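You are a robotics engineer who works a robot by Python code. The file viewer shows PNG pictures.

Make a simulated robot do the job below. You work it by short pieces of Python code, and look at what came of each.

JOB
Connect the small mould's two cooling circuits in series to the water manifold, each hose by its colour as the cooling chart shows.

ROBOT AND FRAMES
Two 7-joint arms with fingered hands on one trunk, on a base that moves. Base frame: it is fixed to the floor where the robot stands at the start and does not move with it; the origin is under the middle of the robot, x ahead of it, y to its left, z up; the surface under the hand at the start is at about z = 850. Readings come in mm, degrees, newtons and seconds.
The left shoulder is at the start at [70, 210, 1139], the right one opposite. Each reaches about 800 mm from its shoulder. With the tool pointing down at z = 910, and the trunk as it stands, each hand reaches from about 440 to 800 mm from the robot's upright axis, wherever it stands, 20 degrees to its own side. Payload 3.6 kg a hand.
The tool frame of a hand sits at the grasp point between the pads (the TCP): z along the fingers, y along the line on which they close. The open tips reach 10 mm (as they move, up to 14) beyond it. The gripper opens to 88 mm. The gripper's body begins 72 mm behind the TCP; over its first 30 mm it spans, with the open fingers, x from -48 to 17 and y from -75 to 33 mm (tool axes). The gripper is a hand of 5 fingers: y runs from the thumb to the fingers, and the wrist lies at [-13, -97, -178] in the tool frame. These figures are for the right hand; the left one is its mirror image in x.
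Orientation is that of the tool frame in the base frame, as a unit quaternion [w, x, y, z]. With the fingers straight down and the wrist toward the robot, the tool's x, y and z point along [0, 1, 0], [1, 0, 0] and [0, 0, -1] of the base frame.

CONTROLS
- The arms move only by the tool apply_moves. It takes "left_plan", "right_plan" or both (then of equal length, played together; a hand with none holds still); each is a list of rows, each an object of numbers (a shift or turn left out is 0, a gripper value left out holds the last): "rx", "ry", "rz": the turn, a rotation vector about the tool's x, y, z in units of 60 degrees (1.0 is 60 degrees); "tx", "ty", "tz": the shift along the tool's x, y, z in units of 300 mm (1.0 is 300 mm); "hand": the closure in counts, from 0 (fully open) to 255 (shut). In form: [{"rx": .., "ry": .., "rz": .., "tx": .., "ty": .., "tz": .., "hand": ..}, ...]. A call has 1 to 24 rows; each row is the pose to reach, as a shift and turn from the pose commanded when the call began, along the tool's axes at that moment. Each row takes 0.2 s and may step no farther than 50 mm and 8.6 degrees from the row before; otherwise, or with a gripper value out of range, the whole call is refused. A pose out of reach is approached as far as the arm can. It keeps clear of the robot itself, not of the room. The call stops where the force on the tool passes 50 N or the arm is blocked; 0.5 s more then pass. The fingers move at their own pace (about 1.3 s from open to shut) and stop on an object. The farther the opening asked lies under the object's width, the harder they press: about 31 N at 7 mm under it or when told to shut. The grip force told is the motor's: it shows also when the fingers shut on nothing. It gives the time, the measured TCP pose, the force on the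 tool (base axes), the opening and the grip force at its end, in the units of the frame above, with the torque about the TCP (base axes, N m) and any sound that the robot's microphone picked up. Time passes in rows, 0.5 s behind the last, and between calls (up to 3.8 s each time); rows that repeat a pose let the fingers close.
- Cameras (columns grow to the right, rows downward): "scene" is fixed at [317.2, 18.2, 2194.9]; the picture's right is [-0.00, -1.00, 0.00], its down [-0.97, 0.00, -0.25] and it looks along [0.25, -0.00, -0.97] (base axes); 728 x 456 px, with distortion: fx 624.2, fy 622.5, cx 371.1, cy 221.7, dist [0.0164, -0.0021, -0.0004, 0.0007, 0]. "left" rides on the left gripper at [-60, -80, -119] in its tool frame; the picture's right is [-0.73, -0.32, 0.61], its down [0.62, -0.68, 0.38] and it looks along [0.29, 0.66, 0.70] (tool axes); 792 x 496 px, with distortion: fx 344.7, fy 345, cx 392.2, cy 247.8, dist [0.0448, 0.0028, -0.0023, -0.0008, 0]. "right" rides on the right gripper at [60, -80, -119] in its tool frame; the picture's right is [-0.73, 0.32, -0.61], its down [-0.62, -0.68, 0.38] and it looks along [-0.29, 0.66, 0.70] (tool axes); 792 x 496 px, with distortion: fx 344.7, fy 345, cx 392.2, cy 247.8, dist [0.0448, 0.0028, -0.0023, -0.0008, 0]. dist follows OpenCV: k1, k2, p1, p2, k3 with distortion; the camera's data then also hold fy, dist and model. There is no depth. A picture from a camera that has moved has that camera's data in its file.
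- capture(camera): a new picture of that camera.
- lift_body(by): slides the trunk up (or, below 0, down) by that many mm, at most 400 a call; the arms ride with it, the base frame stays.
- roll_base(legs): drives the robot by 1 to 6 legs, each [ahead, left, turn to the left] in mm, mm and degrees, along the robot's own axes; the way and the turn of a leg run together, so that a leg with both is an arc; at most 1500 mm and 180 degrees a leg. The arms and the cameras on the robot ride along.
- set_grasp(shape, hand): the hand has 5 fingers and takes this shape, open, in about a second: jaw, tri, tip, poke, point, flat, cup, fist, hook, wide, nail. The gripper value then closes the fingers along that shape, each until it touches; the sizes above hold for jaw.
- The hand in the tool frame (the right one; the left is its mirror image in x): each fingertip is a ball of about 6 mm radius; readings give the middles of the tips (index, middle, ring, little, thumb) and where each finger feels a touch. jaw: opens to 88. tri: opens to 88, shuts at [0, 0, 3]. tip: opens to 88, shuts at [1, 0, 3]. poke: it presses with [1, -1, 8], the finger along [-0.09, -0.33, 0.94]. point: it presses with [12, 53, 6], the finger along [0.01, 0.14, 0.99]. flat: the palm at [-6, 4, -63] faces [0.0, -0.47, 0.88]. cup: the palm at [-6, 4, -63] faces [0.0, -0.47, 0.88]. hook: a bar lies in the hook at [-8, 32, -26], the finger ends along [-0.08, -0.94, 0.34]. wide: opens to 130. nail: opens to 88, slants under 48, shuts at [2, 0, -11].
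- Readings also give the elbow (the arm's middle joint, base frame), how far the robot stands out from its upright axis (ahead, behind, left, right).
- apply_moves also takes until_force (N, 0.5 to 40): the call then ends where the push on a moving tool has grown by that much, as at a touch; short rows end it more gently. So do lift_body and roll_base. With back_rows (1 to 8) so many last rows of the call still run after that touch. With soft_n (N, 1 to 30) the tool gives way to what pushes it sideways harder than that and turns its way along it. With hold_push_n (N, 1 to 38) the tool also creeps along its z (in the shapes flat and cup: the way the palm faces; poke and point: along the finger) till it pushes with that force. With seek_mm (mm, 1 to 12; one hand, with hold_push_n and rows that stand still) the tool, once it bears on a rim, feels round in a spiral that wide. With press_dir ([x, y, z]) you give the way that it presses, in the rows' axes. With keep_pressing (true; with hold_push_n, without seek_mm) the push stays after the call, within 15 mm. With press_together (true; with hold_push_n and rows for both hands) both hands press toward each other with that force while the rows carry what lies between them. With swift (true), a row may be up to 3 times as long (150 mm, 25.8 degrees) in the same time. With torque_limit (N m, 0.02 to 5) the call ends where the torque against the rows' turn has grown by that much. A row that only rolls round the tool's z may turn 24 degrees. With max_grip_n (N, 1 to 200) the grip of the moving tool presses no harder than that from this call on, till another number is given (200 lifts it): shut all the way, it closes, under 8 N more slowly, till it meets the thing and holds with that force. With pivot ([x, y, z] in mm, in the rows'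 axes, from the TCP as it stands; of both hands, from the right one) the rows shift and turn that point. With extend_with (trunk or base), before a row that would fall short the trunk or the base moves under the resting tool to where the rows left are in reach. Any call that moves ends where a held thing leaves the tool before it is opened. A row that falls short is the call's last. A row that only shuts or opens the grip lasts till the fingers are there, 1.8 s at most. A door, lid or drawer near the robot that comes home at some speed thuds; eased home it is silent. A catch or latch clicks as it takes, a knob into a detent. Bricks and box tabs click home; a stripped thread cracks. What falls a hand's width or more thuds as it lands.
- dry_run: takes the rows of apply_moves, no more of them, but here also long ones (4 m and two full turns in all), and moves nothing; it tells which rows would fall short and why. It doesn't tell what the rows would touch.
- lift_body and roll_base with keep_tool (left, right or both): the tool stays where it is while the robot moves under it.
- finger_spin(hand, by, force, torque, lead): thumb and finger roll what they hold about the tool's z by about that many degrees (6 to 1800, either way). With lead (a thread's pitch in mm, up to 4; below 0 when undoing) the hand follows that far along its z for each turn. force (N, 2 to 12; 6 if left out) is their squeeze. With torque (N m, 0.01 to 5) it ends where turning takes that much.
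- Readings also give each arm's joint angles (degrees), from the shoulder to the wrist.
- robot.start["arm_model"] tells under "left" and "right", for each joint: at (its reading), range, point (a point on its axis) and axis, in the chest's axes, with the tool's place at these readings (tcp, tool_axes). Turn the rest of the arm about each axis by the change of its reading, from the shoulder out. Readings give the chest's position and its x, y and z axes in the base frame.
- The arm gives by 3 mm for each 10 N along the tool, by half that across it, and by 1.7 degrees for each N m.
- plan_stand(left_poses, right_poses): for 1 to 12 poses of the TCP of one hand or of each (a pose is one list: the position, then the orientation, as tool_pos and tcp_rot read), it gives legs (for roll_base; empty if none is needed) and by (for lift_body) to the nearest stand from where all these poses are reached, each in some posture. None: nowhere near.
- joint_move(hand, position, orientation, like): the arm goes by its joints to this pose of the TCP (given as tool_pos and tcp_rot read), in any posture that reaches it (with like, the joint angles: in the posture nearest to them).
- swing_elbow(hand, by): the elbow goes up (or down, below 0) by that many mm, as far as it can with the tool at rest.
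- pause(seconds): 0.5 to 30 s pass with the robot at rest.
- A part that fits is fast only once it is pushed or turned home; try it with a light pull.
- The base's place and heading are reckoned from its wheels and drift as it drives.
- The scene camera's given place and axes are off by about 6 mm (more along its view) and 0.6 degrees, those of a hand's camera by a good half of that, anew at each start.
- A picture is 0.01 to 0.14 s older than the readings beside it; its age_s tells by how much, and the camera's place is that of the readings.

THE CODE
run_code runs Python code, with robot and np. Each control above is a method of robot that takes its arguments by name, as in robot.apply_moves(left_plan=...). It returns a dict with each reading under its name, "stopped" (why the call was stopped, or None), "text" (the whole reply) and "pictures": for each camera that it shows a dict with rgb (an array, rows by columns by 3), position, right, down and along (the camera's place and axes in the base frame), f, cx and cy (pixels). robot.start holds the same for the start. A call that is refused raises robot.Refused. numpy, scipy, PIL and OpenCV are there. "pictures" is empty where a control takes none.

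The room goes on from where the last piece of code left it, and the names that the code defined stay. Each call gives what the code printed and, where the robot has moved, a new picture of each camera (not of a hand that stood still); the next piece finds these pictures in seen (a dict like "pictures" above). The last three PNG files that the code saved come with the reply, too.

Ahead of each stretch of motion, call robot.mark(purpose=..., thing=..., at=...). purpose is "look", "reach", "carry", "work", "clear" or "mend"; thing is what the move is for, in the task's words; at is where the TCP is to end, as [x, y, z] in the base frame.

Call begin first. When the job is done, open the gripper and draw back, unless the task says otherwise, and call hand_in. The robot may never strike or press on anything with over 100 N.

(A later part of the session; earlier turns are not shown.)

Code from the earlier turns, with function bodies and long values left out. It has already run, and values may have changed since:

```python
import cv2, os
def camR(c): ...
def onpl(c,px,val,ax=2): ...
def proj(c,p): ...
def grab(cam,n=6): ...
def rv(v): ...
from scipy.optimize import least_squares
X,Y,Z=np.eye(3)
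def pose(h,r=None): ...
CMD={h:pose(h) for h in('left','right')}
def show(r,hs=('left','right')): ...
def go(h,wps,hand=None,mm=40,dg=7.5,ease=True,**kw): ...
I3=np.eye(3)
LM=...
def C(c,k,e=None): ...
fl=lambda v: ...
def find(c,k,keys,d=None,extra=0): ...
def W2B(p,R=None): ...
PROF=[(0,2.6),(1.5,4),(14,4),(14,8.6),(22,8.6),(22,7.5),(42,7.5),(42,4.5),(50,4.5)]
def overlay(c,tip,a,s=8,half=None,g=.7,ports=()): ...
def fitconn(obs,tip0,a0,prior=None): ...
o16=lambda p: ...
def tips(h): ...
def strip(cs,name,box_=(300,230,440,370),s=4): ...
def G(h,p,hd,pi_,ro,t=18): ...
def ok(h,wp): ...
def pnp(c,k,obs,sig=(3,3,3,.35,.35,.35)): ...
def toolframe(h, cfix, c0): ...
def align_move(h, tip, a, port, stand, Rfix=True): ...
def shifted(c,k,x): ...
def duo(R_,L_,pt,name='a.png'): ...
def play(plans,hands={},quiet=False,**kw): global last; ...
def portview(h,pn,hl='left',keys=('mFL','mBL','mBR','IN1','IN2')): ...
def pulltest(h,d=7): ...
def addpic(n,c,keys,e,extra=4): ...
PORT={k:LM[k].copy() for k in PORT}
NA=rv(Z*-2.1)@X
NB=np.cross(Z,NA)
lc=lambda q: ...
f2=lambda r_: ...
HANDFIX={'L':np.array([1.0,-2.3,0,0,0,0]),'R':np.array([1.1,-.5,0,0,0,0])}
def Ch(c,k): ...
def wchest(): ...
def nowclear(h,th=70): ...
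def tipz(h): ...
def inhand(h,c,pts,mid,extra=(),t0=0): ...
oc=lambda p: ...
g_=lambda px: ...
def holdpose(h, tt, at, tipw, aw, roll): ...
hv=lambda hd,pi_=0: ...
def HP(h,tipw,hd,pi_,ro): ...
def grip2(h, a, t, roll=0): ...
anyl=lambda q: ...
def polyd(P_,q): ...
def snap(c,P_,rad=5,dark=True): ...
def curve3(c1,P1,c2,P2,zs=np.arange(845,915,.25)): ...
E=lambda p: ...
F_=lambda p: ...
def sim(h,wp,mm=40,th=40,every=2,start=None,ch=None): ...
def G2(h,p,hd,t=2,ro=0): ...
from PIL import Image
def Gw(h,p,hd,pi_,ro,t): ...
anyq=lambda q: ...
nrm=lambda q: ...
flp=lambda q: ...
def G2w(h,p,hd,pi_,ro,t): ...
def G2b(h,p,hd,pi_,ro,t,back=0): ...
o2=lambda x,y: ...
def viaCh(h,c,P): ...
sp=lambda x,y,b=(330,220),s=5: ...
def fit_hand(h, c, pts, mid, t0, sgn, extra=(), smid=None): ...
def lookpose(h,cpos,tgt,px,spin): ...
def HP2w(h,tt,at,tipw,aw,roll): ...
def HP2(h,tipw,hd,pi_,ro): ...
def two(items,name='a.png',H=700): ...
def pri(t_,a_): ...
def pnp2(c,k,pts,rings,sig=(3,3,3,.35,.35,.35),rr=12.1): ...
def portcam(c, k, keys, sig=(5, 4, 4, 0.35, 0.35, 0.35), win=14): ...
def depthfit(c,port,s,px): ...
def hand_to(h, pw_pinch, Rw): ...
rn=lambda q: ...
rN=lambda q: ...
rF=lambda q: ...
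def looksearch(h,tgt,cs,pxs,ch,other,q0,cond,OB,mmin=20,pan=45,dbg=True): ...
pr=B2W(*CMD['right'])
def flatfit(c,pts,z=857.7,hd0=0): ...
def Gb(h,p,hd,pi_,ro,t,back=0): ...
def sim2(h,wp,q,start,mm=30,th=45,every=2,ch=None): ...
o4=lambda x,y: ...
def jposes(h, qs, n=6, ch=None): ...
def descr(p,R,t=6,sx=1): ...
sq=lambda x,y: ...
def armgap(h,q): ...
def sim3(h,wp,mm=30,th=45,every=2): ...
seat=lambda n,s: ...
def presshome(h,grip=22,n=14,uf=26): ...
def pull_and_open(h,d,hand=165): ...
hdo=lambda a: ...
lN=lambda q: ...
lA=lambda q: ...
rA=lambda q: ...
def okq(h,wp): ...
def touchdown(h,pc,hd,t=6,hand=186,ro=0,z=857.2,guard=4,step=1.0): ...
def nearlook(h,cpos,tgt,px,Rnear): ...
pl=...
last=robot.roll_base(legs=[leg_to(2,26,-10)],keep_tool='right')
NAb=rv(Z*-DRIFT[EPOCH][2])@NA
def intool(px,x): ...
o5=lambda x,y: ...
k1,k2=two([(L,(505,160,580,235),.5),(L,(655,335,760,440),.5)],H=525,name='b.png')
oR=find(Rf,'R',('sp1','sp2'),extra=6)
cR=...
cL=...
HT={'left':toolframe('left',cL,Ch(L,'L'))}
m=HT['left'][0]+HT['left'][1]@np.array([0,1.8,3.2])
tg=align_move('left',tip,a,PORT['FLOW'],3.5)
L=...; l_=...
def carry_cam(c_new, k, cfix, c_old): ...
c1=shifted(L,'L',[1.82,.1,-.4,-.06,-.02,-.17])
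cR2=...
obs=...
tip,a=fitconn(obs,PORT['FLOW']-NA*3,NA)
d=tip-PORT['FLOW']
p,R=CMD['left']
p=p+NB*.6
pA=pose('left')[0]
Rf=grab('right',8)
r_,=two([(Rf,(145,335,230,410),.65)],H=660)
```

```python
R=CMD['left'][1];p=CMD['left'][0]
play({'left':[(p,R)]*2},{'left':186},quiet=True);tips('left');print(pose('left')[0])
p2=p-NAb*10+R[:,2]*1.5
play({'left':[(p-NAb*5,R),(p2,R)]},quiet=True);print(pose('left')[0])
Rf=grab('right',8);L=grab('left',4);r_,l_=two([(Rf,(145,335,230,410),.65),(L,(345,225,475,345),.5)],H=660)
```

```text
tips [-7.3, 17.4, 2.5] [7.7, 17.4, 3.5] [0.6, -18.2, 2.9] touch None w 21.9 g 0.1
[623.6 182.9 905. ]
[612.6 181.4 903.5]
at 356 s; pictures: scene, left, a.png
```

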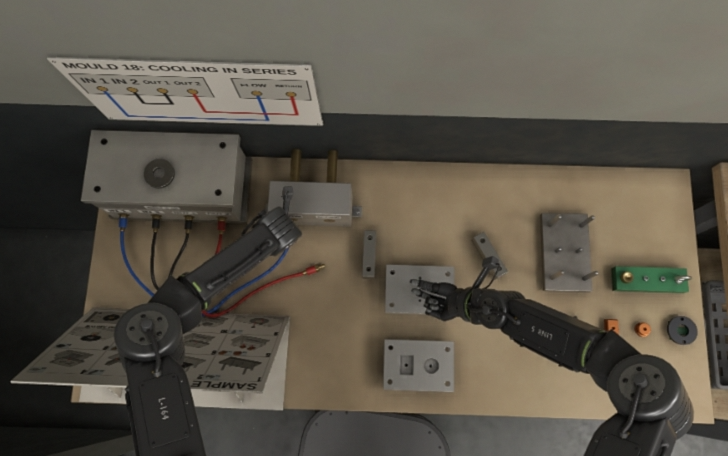

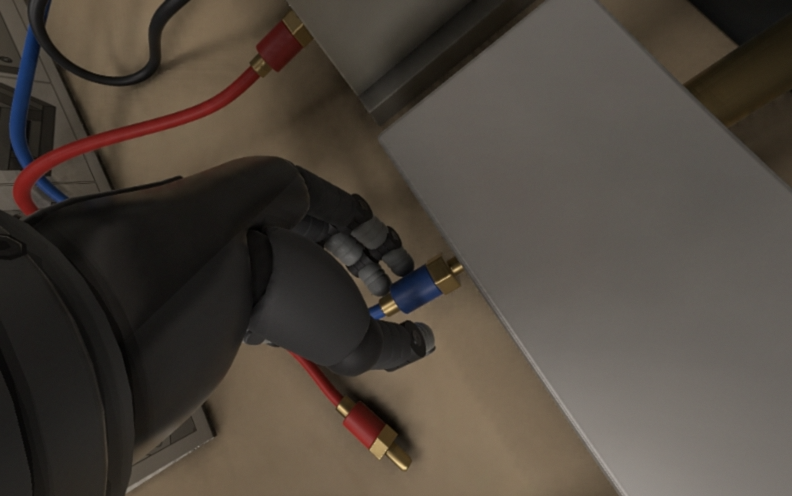

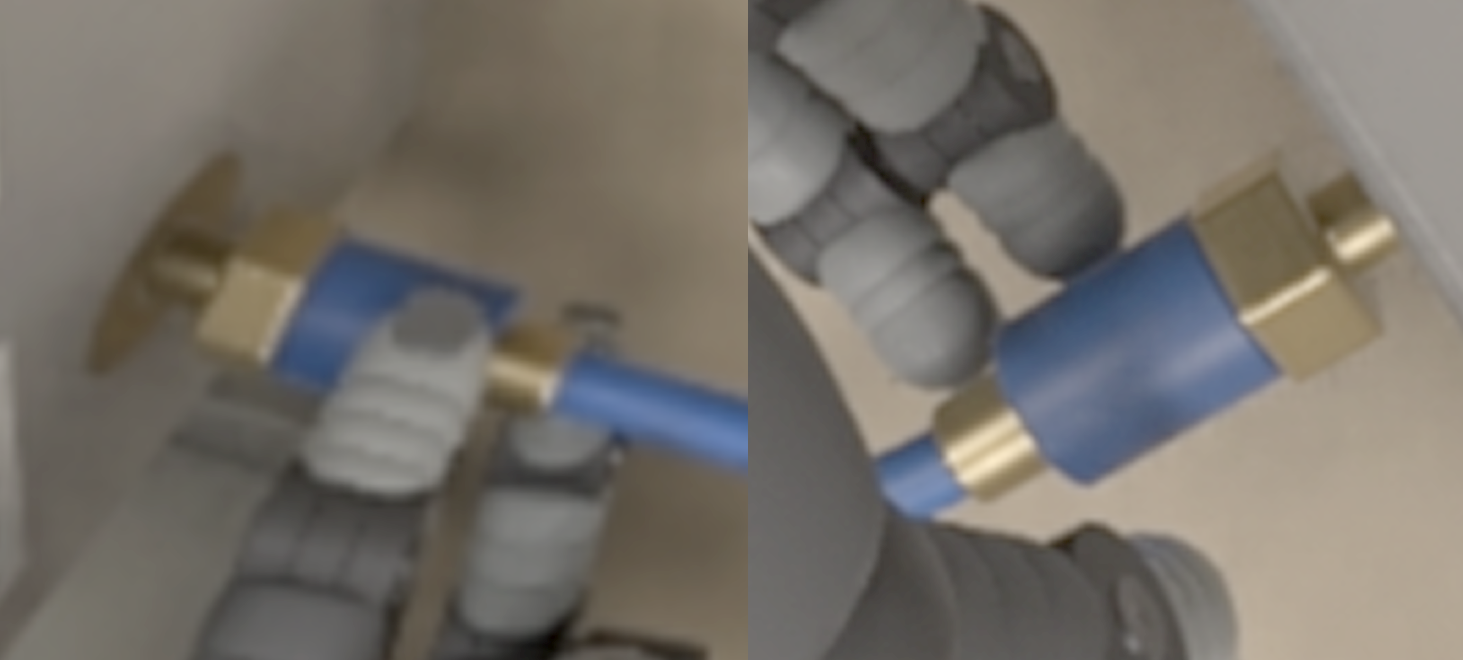

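```python
presshome('left',n=15)
Rf=grab('right',8);r_,=two([(Rf,(145,335,230,410),.65)],H=660)
```

```text
tips [-8.6, 12.9, 3.2] [7.5, 9.7, 3.4] [-0.3, -8.6, 1.8] touch [[-8.8, 9.6, 3.4], [7.4, 7.1, 3.2], None, None, [-0.5, -5.9, 2.7]] w 7.7 g 21.6
[-0.3, 1.4, 0.4]
t 360.8 stopped: stopped in row 13 (left hand): the force on the tool changed by as much as was asked; the commanded pose now lies on the row's line, as far along as the tool got base [4.5, 24.6, -10.8] chest [4.7, 27.2, 1352.8]
  left [618.6, 183.6, 902.6] F [-12.3, 1.0, 0.6] T [-0.02, 0.15, 0.13] w 7.8 g 21.5 q [63.8, 36.9, -93.4, 65.3, 65.9, -66.3, 140.1] el [372.2, 334.4, 1235.3]
  | left_touch: [[-7.7, 9.5, 3.2], [7.3, 9.0, 2.3], -, -, [4.3, -4.7, 2.5]]
  | left joints allow a turn about the tool's z of: [160.0, -40.0]
  | stopped in row 13 (left hand): the force on the tool changed by as much as was asked; the commanded pose now lies on the row's line, as far along as the tool got
  tips [-8.6, 12.9, 3.2] [7.7, 11.0, 2.8] [4.4, -8.4, 1.7] touch [[-7.7, 9.5, 3.2], [7.3, 9.0, 2.3], None, None, [4.3, -4.7, 2.5]] w 7.8 g 21.5
advanced 4.967221343332319
at 361 s; pictures: scene, left, a.png
```

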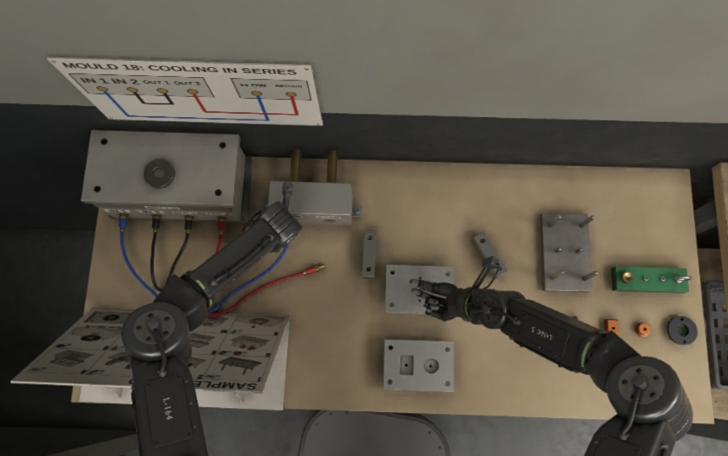

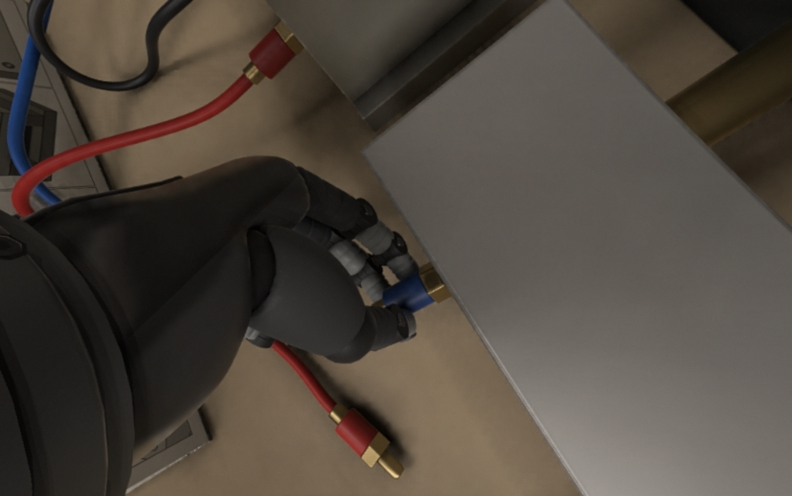

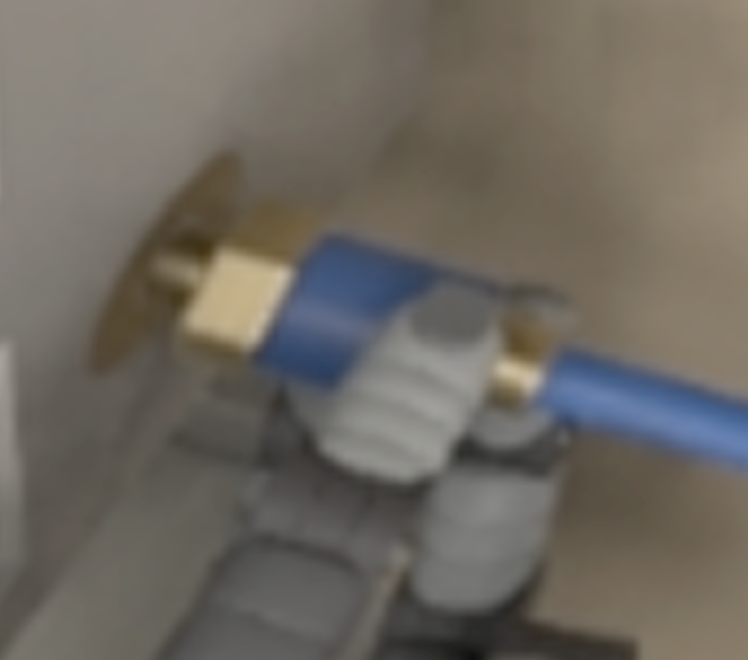

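```python
import inspect
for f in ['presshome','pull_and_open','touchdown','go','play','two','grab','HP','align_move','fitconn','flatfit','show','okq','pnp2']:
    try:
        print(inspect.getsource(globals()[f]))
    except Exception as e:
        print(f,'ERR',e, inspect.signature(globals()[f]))
print(last['text'])
```

```text
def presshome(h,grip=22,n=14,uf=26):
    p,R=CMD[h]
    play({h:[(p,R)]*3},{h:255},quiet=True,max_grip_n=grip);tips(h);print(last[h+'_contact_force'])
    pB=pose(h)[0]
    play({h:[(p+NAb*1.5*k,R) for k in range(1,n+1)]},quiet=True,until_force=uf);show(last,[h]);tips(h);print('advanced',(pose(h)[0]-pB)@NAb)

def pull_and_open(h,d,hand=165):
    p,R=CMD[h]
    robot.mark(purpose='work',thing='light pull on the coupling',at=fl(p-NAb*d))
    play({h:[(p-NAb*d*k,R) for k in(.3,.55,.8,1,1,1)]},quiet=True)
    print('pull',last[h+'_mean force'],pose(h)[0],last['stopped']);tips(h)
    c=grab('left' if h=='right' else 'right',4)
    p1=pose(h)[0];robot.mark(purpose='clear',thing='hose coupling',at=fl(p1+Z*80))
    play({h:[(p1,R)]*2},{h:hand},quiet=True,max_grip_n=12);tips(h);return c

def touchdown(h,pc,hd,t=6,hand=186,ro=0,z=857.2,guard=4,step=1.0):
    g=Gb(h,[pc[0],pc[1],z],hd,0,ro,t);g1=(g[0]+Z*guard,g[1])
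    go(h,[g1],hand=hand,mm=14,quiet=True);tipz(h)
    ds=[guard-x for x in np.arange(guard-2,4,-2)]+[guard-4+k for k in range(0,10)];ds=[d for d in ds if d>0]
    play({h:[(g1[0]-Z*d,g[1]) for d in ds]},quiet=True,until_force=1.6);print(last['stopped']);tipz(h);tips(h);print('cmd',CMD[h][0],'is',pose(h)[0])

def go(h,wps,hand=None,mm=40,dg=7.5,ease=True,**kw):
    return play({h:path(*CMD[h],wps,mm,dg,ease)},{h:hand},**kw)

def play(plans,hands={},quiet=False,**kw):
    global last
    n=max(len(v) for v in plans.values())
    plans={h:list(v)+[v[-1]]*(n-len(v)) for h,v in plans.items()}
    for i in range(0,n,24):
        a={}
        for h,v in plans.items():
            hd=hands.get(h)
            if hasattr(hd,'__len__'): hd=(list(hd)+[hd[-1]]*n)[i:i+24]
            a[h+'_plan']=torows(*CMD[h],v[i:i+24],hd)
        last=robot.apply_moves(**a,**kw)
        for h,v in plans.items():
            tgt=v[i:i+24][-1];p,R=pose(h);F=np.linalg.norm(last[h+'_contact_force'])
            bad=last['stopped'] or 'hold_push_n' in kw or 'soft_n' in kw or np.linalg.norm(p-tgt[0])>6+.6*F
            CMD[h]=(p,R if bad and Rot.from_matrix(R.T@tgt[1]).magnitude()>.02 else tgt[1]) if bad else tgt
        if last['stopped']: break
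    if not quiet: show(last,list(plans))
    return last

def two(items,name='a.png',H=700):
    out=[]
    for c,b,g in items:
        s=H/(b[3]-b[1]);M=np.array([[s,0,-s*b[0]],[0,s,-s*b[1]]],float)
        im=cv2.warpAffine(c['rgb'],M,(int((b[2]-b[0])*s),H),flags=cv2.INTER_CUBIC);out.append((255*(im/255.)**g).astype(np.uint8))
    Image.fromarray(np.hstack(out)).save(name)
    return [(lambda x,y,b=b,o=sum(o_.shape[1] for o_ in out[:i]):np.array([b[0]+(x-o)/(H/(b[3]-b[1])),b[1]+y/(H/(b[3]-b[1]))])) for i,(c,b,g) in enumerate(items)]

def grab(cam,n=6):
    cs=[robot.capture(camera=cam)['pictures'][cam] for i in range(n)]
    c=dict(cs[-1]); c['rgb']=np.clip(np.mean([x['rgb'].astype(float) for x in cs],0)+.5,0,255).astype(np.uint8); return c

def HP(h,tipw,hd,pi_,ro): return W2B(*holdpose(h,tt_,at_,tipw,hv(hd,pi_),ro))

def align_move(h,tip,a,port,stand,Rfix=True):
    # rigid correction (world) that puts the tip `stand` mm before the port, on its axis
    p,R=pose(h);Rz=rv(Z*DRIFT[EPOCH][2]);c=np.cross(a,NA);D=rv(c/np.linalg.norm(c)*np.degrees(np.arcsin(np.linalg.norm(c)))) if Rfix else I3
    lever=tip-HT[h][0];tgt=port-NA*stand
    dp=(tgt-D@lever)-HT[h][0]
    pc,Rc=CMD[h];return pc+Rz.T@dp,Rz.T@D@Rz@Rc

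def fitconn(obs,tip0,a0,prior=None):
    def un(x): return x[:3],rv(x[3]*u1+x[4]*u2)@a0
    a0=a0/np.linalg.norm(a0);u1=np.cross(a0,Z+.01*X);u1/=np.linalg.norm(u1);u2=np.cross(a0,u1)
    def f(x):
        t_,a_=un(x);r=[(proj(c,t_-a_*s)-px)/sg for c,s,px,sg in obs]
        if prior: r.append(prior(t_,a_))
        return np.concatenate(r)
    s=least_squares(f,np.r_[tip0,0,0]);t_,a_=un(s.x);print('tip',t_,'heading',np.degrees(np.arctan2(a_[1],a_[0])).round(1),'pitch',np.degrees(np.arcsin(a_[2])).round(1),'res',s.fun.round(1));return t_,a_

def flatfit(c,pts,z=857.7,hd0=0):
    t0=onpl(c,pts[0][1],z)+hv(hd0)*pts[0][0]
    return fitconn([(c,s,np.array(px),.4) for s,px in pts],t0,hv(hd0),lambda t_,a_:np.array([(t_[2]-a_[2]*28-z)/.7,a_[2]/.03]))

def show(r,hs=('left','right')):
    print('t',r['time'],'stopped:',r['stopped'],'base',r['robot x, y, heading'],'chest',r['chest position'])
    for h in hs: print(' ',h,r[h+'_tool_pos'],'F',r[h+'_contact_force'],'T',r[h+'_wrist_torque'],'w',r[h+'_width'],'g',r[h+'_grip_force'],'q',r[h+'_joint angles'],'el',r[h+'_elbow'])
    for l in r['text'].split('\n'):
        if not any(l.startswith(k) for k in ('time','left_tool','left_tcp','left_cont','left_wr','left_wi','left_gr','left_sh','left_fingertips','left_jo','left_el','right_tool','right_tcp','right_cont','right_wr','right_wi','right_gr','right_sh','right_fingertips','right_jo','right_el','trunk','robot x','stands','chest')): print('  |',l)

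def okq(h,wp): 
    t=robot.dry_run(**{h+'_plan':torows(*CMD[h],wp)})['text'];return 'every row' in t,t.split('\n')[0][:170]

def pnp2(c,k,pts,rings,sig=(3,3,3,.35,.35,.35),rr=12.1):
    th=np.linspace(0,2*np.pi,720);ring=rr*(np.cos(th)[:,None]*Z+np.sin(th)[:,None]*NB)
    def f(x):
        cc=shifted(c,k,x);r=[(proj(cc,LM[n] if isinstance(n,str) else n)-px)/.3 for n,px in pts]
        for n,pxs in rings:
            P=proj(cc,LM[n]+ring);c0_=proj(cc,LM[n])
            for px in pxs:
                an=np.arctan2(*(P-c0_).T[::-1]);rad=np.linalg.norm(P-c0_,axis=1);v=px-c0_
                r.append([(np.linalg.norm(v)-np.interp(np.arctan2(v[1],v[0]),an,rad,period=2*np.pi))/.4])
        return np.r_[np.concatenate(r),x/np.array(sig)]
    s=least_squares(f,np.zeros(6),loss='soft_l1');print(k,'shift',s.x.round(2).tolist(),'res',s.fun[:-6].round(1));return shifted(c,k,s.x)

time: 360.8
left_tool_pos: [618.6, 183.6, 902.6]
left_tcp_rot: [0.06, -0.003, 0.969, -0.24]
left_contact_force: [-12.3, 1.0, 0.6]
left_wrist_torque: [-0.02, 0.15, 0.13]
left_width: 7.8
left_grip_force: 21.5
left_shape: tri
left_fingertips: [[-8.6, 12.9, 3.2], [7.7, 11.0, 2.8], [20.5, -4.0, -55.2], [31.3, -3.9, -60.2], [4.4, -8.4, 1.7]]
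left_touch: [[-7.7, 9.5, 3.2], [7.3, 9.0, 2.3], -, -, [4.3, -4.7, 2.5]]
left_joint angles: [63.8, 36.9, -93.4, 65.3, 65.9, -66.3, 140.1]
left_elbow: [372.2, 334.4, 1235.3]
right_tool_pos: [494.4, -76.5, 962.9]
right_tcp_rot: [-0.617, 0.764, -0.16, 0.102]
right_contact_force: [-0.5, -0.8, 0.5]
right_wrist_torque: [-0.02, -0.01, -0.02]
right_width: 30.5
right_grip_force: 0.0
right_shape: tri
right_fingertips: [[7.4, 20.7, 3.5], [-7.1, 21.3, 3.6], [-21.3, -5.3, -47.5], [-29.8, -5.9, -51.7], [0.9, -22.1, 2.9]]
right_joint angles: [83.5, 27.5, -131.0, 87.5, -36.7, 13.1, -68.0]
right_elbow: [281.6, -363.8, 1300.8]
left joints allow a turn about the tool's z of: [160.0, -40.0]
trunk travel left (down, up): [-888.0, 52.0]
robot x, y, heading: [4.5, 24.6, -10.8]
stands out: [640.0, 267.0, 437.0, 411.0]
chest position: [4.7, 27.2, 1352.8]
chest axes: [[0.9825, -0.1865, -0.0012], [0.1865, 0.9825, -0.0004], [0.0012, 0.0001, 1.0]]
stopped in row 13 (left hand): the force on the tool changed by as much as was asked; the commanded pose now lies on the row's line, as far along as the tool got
at 361 s; pictures: none, as the robot has not moved
```

```python
cl=grab('left',6);cr=grab('right',6);cs=grab('scene',4)
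Image.fromarray(cl['rgb']).save('l.png');Image.fromarray(cr['rgb']).save('r.png')
pl=proj(Ch(cl,'left'),PORT['FLOW']);pr=proj(Ch(cr,'right'),PORT['FLOW']);print(pl,pr)
m=two([(cl,(pl[0]-70,pl[1]-60,pl[0]+70,pl[1]+60),.7),(cr,(pr[0]-60,pr[1]-50,pr[0]+60,pr[1]+50),.7)],'a.png',700)
print(CMD['left'][0],pose('left')[0])
```

```text
Traceback (most recent call last):
  File "code217", line 3, in <module>
    pl=proj(Ch(cl,'left'),PORT['FLOW']);pr=proj(Ch(cr,'right'),PORT['FLOW']);print(pl,pr)
            ~~^^^^^^^^^^^
  File "code72", line 4, in Ch
    def Ch(c,k): return corr(c,k,d=DRIFT[EPOCH],j=HANDFIX[k])
                                                  ~~~~~~~^^^
KeyError: 'left'
at 361 s; pictures: l.png, r.png
```

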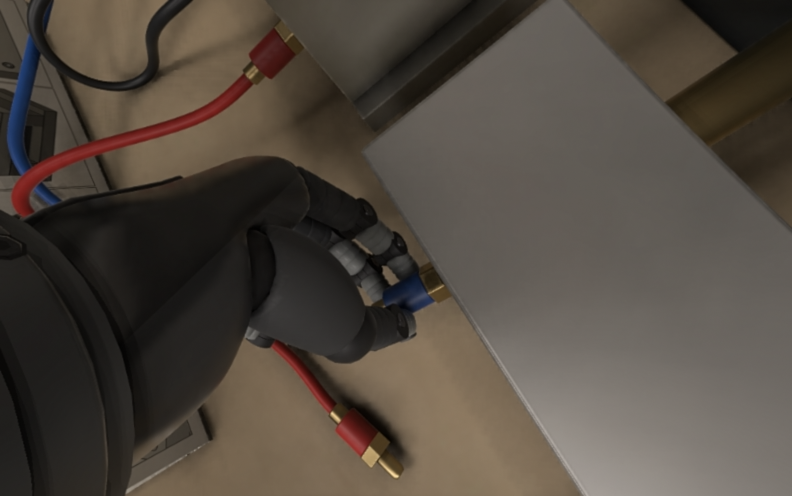

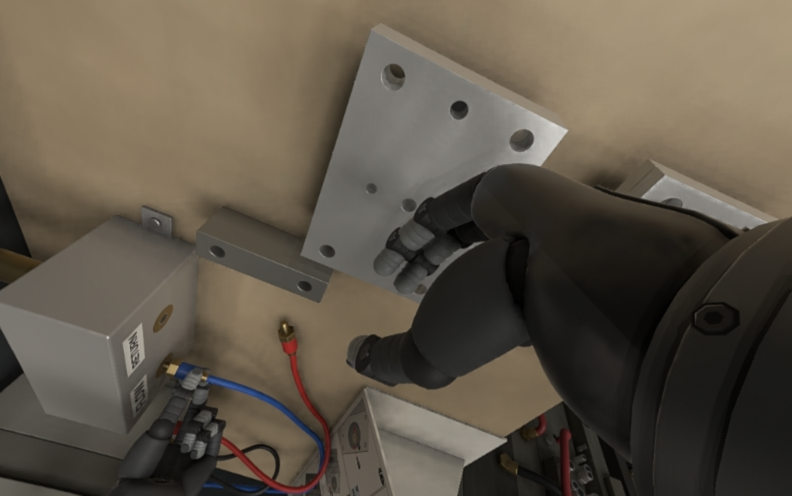

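```python
print(HANDFIX.keys())
m=two([(cl,(360,230,480,340),.7),(cr,(135,330,235,410),.7)],'a.png',700)
print(CMD['left'][0],pose('left')[0])
```

```text
dict_keys(['L', 'R'])
[618.6 183.6 902.6] [618.6 183.6 902.6]
at 361 s; pictures: a.png
```

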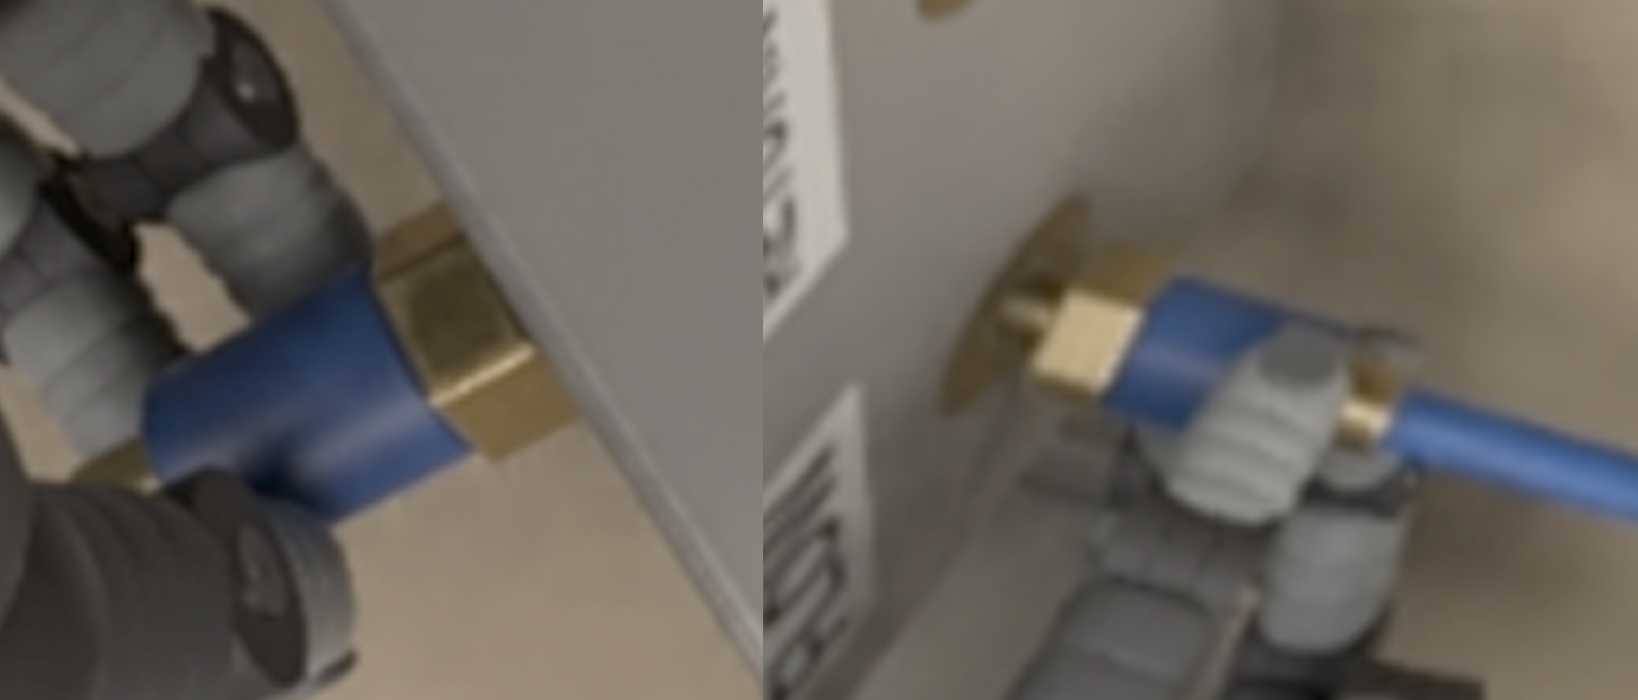

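```python
h='left';p,R=CMD[h];pB=pose(h)[0]
robot.mark(purpose='work',thing='press blue coupling home in FLOW',at=fl(p+NAb*5))
play({h:[(p+NAb*1.5*k,R) for k in range(1,12)]},quiet=True,until_force=22);show(last,[h]);tips(h);print('advanced',(pose(h)[0]-pB)@NAb)
cl=grab('left',4);cr=grab('right',4)
m=two([(cl,(360,230,480,340),.7),(cr,(135,330,235,410),.7)],'a.png',700)
```

```text
t 363.2 stopped: stopped in row 10 (left hand): the force on the tool changed by as much as was asked; the commanded pose now lies on the row's line, as far along as the tool got base [4.6, 24.6, -10.9] chest [3.4, 27.4, 1353.5]
  left [620.6, 183.2, 900.6] F [-16.1, 2.4, 0.3] T [0.04, 0.12, 0.11] w 7.8 g 21.4 q [63.5, 36.3, -92.8, 64.1, 66.0, -66.6, 139.4] el [371.8, 334.4, 1234.7]
  | left_touch: [[-8.1, 8.8, 2.9], [6.3, 10.8, 3.1], -, -, [4.5, -5.8, 2.7]]
  | left joints allow a turn about the tool's z of: [160.0, -40.0]
  | stopped in row 10 (left hand): the force on the tool changed by as much as was asked; the commanded pose now lies on the row's line, as far along as the tool got
  tips [-9.7, 12.5, 2.2] [7.7, 11.0, 2.8] [5.0, -8.1, 1.8] touch [[-8.1, 8.8, 2.9], [6.3, 10.8, 3.1], None, None, [4.5, -5.8, 2.7]] w 7.8 g 21.4
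advanced 2.016240511402649
at 363 s; pictures: scene, a.png
```

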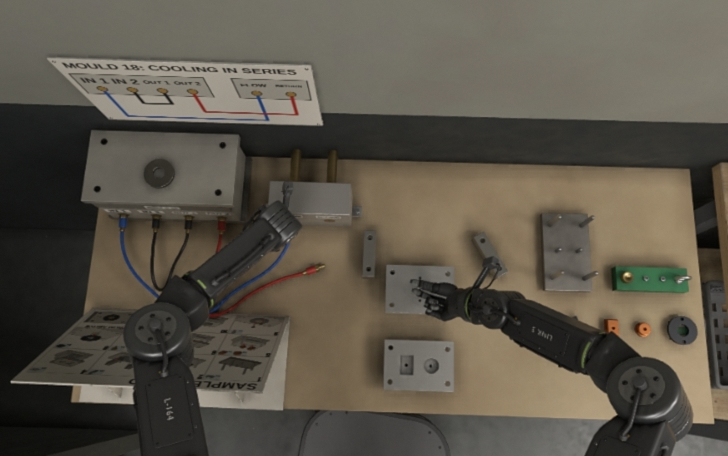

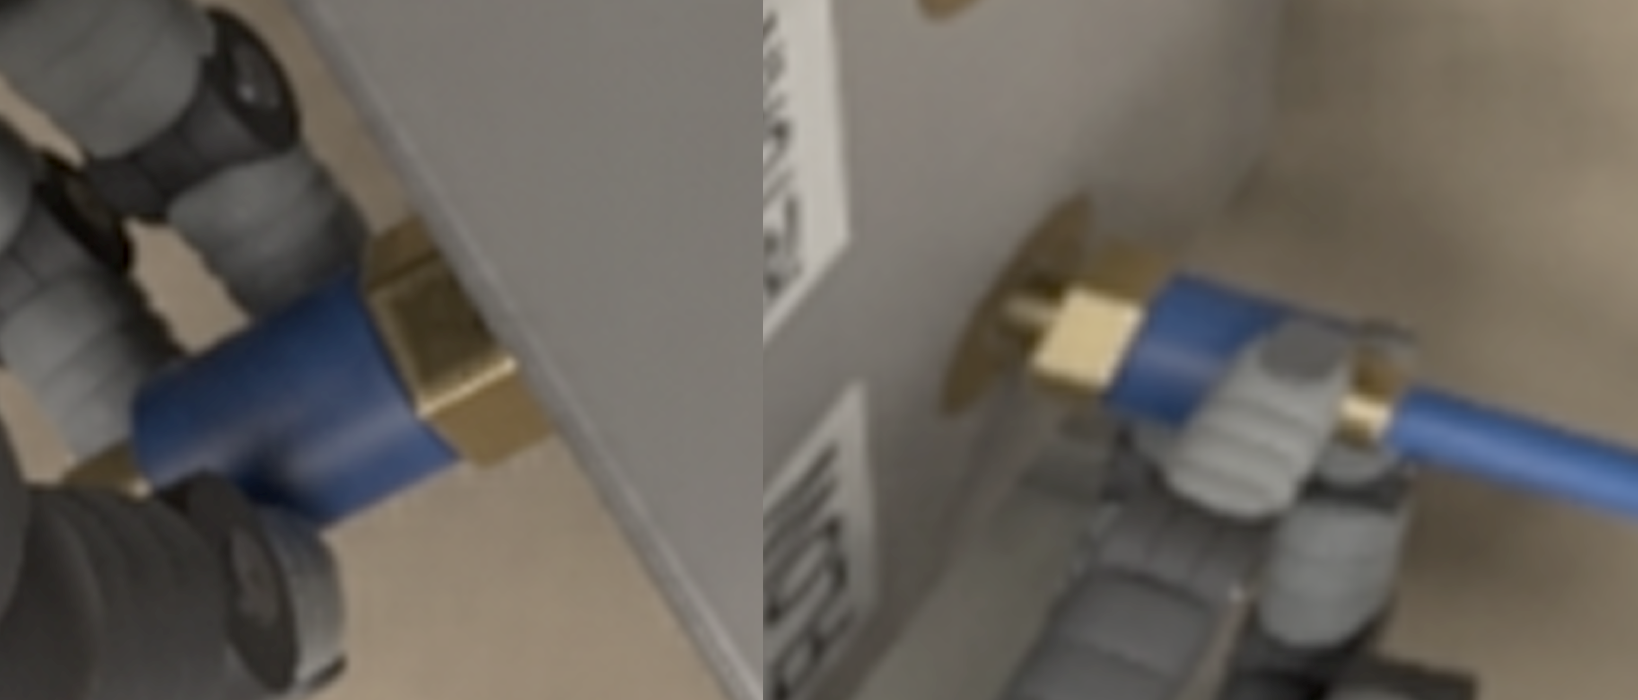

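```python
print(LM.keys())
cs=grab('scene',4)
s0=robot.start['pictures']['scene']['rgb']
Image.fromarray(np.vstack([cv2.resize(s0,None,fx=2,fy=2,interpolation=cv2.INTER_CUBIC),cv2.resize(cs['rgb'],None,fx=2,fy=2,interpolation=cv2.INTER_CUBIC)])).save('b.png')
```

```text
dict_keys(['mFR', 'mBR', 'mFL', 'mBL', 'sp1', 'IN1', 'IN2', 'OUT1', 'OUT2', 'FLOW', 'RET', 'sp2', 'p1', 'p2', 'p3', 'p4', 'c1', 'c2', 'c3', 'c4', 'q1', 'q2'])
at 363 s; pictures: b.png
```

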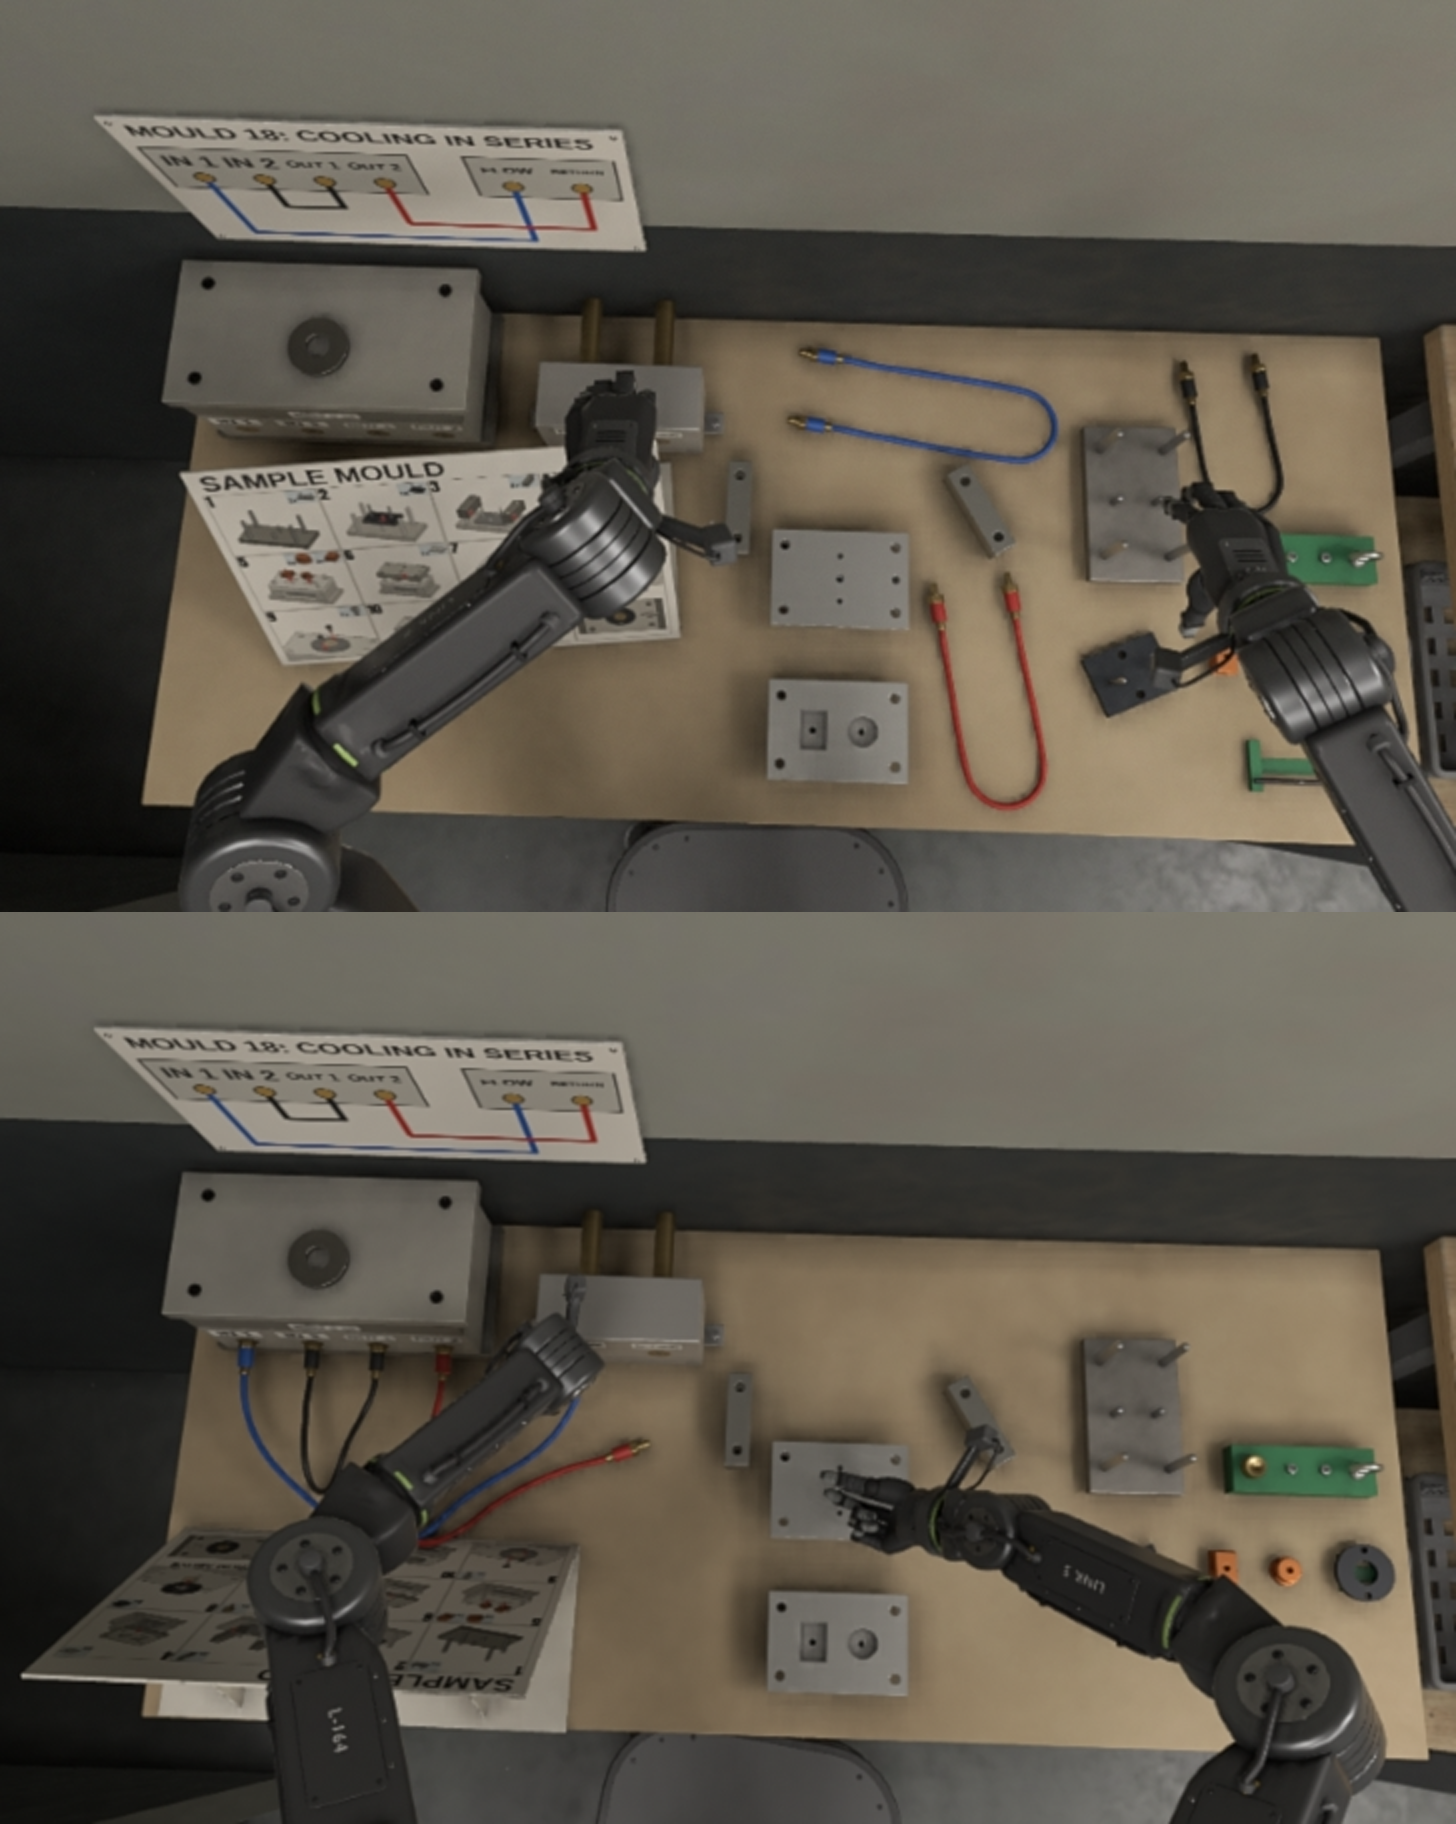

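```python
print({k:np.round(v,1).tolist() for k,v in LM.items()})
cl=grab('left',8);cr=grab('right',8)
ob=find(cr,'R',['RET','sp1','sp2','p1','p2','p3']);print([(o[0],o[3].round(1)) for o in ob])
cR=pnp2(cr,'R',[(o[0],o[3]) for o in ob if o[0] in('RET','sp1','sp2')],[])
cL=C(cl,'L')
tp=PORT['FLOW']+NA*9.5
Image.fromarray(np.hstack([overlay(cL,tp,NA,ports=[PORT['FLOW']]),overlay(cR,tp,NA,ports=[PORT['FLOW']])])).save('a.png')
print(cR['position'],cL['position'])
```

```text
{'mFR': [676.3, 319.0, 1002.5], 'mBR': [776.5, 315.4, 1002.6], 'mFL': [685.2, 559.1, 1002.6], 'mBL': [785.5, 555.5, 1002.6], 'sp1': [608.7, 18.7, 884.6], 'IN1': [659.8, 544.9, 898.4], 'IN2': [657.2, 474.9, 898.6], 'OUT1': [654.6, 404.9, 898.7], 'OUT2': [652.0, 334.8, 898.8], 'FLOW': [646.4, 184.6, 898.9], 'RET': [643.6, 104.7, 899.0], 'sp2': [541.3, 21.9, 884.4], 'p1': [532.5, -28.3, 892.6], 'p2': [528.6, -144.6, 890.1], 'p3': [464.2, -25.9, 893.5], 'p4': [460.2, -142.7, 891.5], 'c1': [377.0, -22.8, 886.9], 'c2': [373.9, -140.4, 871.5], 'c3': [309.4, -20.8, 872.0], 'c4': [305.3, -138.4, 871.8], 'q1': [601.5, -222.6, 881.9], 'q2': [541.4, -254.7, 881.4]}
[('RET', array([162.8, 318.1])), ('sp1', array([217.7, 251. ])), ('sp2', array([305. , 285.7])), ('p1', array([327.3, 250.9])), ('p2', array([394.3,  75.1]))]
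R shift [-0.81, -1.32, -0.59, 0.05, -0.01, -0.4] res [-0.4 -0.1  0.4  0.2  0.  -0.1]
[ 517.6 -187.3 1063.7] [ 660.6  171.8 1047.2]
at 363 s; pictures: a.png
```

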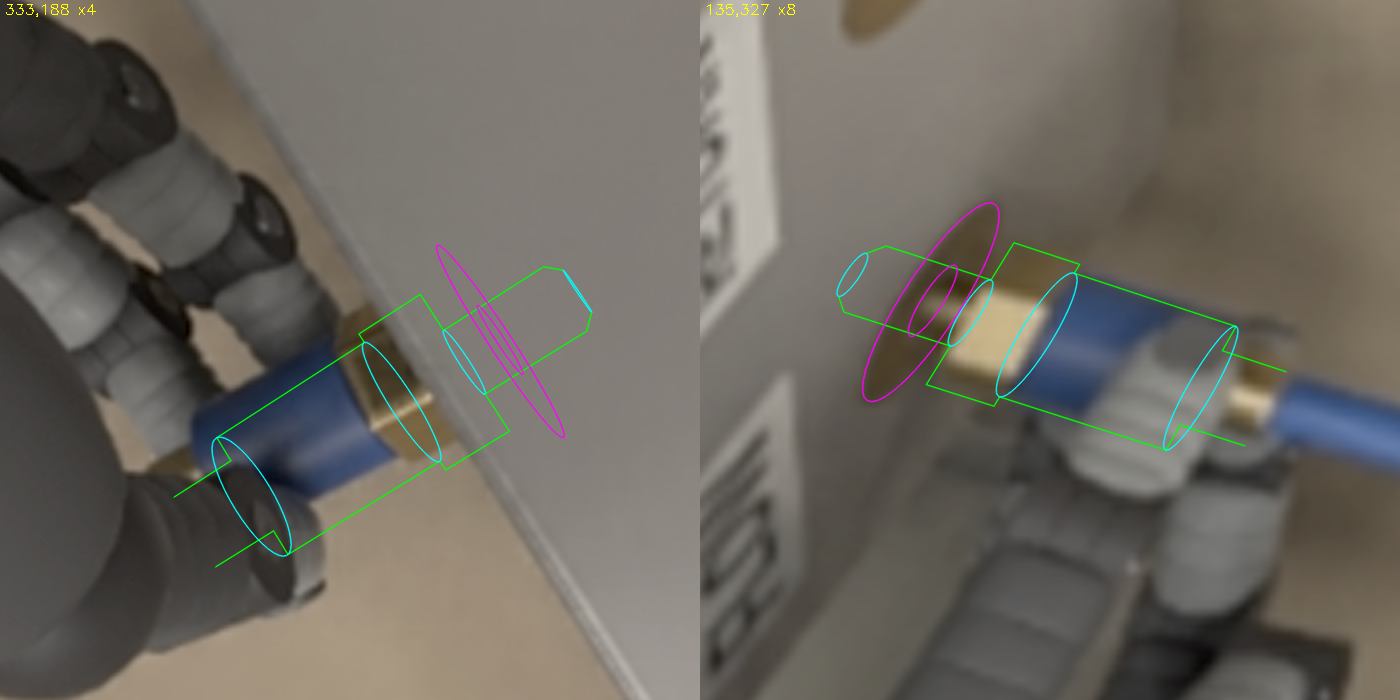

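```python
m=two([(cl,(365,250,455,330),.55),(cr,(150,340,230,400),.55)],'a.png',760)
print(PROF)
```

```text
[(0, 2.6), (1.5, 4), (14, 4), (14, 8.6), (22, 8.6), (22, 7.5), (42, 7.5), (42, 4.5), (50, 4.5)]
at 363 s; pictures: a.png
```

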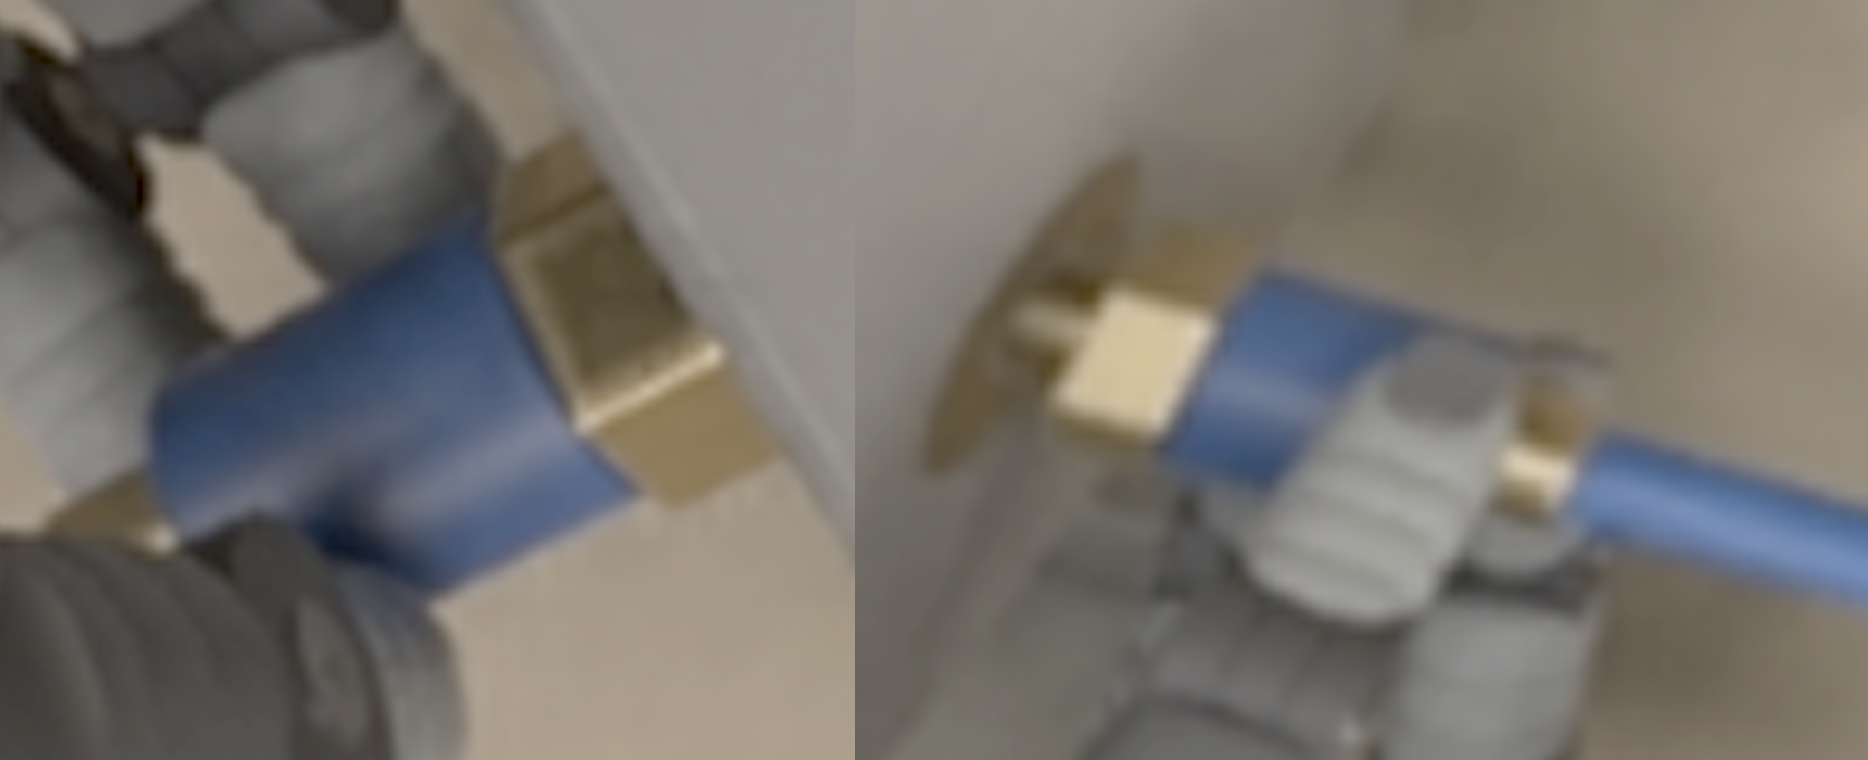

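```python
mL,mR=m
# left camera: direction only (free offset), right camera: calibrated
edgesL=[(mL(200,362),1),(mL(330,292),1),(mL(470,213),1),(mL(440,596),-1),(mL(630,500),-1)]
def f(x):
    t_=x[:3];a_=hv(x[3],x[4]);r=[]
    cc=dict(cL);cc['position']=cL['position']+np.array([0,x[5],0])
    for px,sg in edgesL:
        d=onpl(cc,px,900)-cc['position'];d/=np.linalg.norm(d);n=np.cross(d,a_);n/=np.linalg.norm(n);r.append((abs((cc['position']-t_)@n)-7.6)/.2)
    for s,px in((22,mR(1212,362)),(50,mR(1590,482)),(14,mR(1110,330))): r+=list((proj(cR,t_-a_*s)-px)/.35)
    s0=(t_-PORT['FLOW'])@NA;e=t_-a_*s0*.5-PORT['FLOW'];r+=[e@NB/.3,e@Z/.3,x[5]/3]
    return np.array(r)
s=least_squares(f,np.r_[tp,-2,0,0]);print(s.x.round(2),s.fun.round(1));tF=s.x[:3];aF=hv(s.x[3],s.x[4]);print('depth',(tF-PORT['FLOW'])@NA,aF)
```

```text
[655.  183.9 899.1  -6.7   2.9  -1.1] [-0.4 -0.7 -0.3 -0.8 -0.6  1.3  0.6 -1.3 -0.9 -0.1  0.4 -0.1 -0.2 -0.4]
depth 8.56263043878636 [ 1.  -0.1  0.1]
at 363 s; pictures: none, as the robot has not moved
```

```python
h='left';p,R=CMD[h];pB=pose(h)[0]
piv=W2B(PORT['FLOW']+NA*4,I3)[0]
c_=np.cross(aF,NA);rvv=c_/np.linalg.norm(c_)*np.degrees(np.arcsin(np.linalg.norm(c_)))*1.1
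ps=[(piv+rv(rvv*k)@(p-piv),rv(rvv*k)@R) for k in(.25,.5,.75,1,1)]
print(ps[-1][0]-p, okq(h,ps))
robot.mark(purpose='work',thing='square the blue coupling in FLOW and press it home',at=fl(ps[-1][0]+NAb*5))
play({h:ps},quiet=True);show(last,[h]);tips(h)
cl=grab('left',4);cr=grab('right',4)
cL=C(cl,'L');cR=pnp2(cr,'R',[(o[0],o[3]) for o in find(cr,'R',['RET','sp1','sp2'])],[])
Image.fromarray(np.hstack([overlay(cL,tp,NA,ports=[PORT['FLOW']]),overlay(cR,tp,NA,ports=[PORT['FLOW']])])).save('a.png')
```

```text
[-0.1 -2.8  1.8] (True, 'every row is in reach')
t 364.5 stopped: None base [4.2, 24.7, -10.8] chest [3.2, 27.1, 1352.5]
  left [619.7, 182.4, 903.6] F [-11.3, 3.6, 0.4] T [0.02, 0.12, 0.07] w 7.9 g 22.2 q [63.7, 34.8, -91.6, 61.6, 68.2, -69.7, 141.3] el [374.3, 323.4, 1234.6]
  | left_touch: [[-9.3, 8.6, 2.5], [7.1, 10.1, 3.1], -, -, [4.2, -4.3, 2.2]]
  | left joints allow a turn about the tool's z of: [170.0, -30.0]
  tips [-9.6, 13.4, 2.8] [7.7, 11.0, 2.8] [5.0, -8.1, 1.8] touch [[-9.3, 8.6, 2.5], [7.1, 10.1, 3.1], None, None, [4.2, -4.3, 2.2]] w 7.9 g 22.2
R shift [-0.23, -0.65, -0.91, 0.06, 0.05, -0.3] res [-0.3 -0.   0.4 -0.  -0.1  0. ]
at 365 s; pictures: scene, left, a.png
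```

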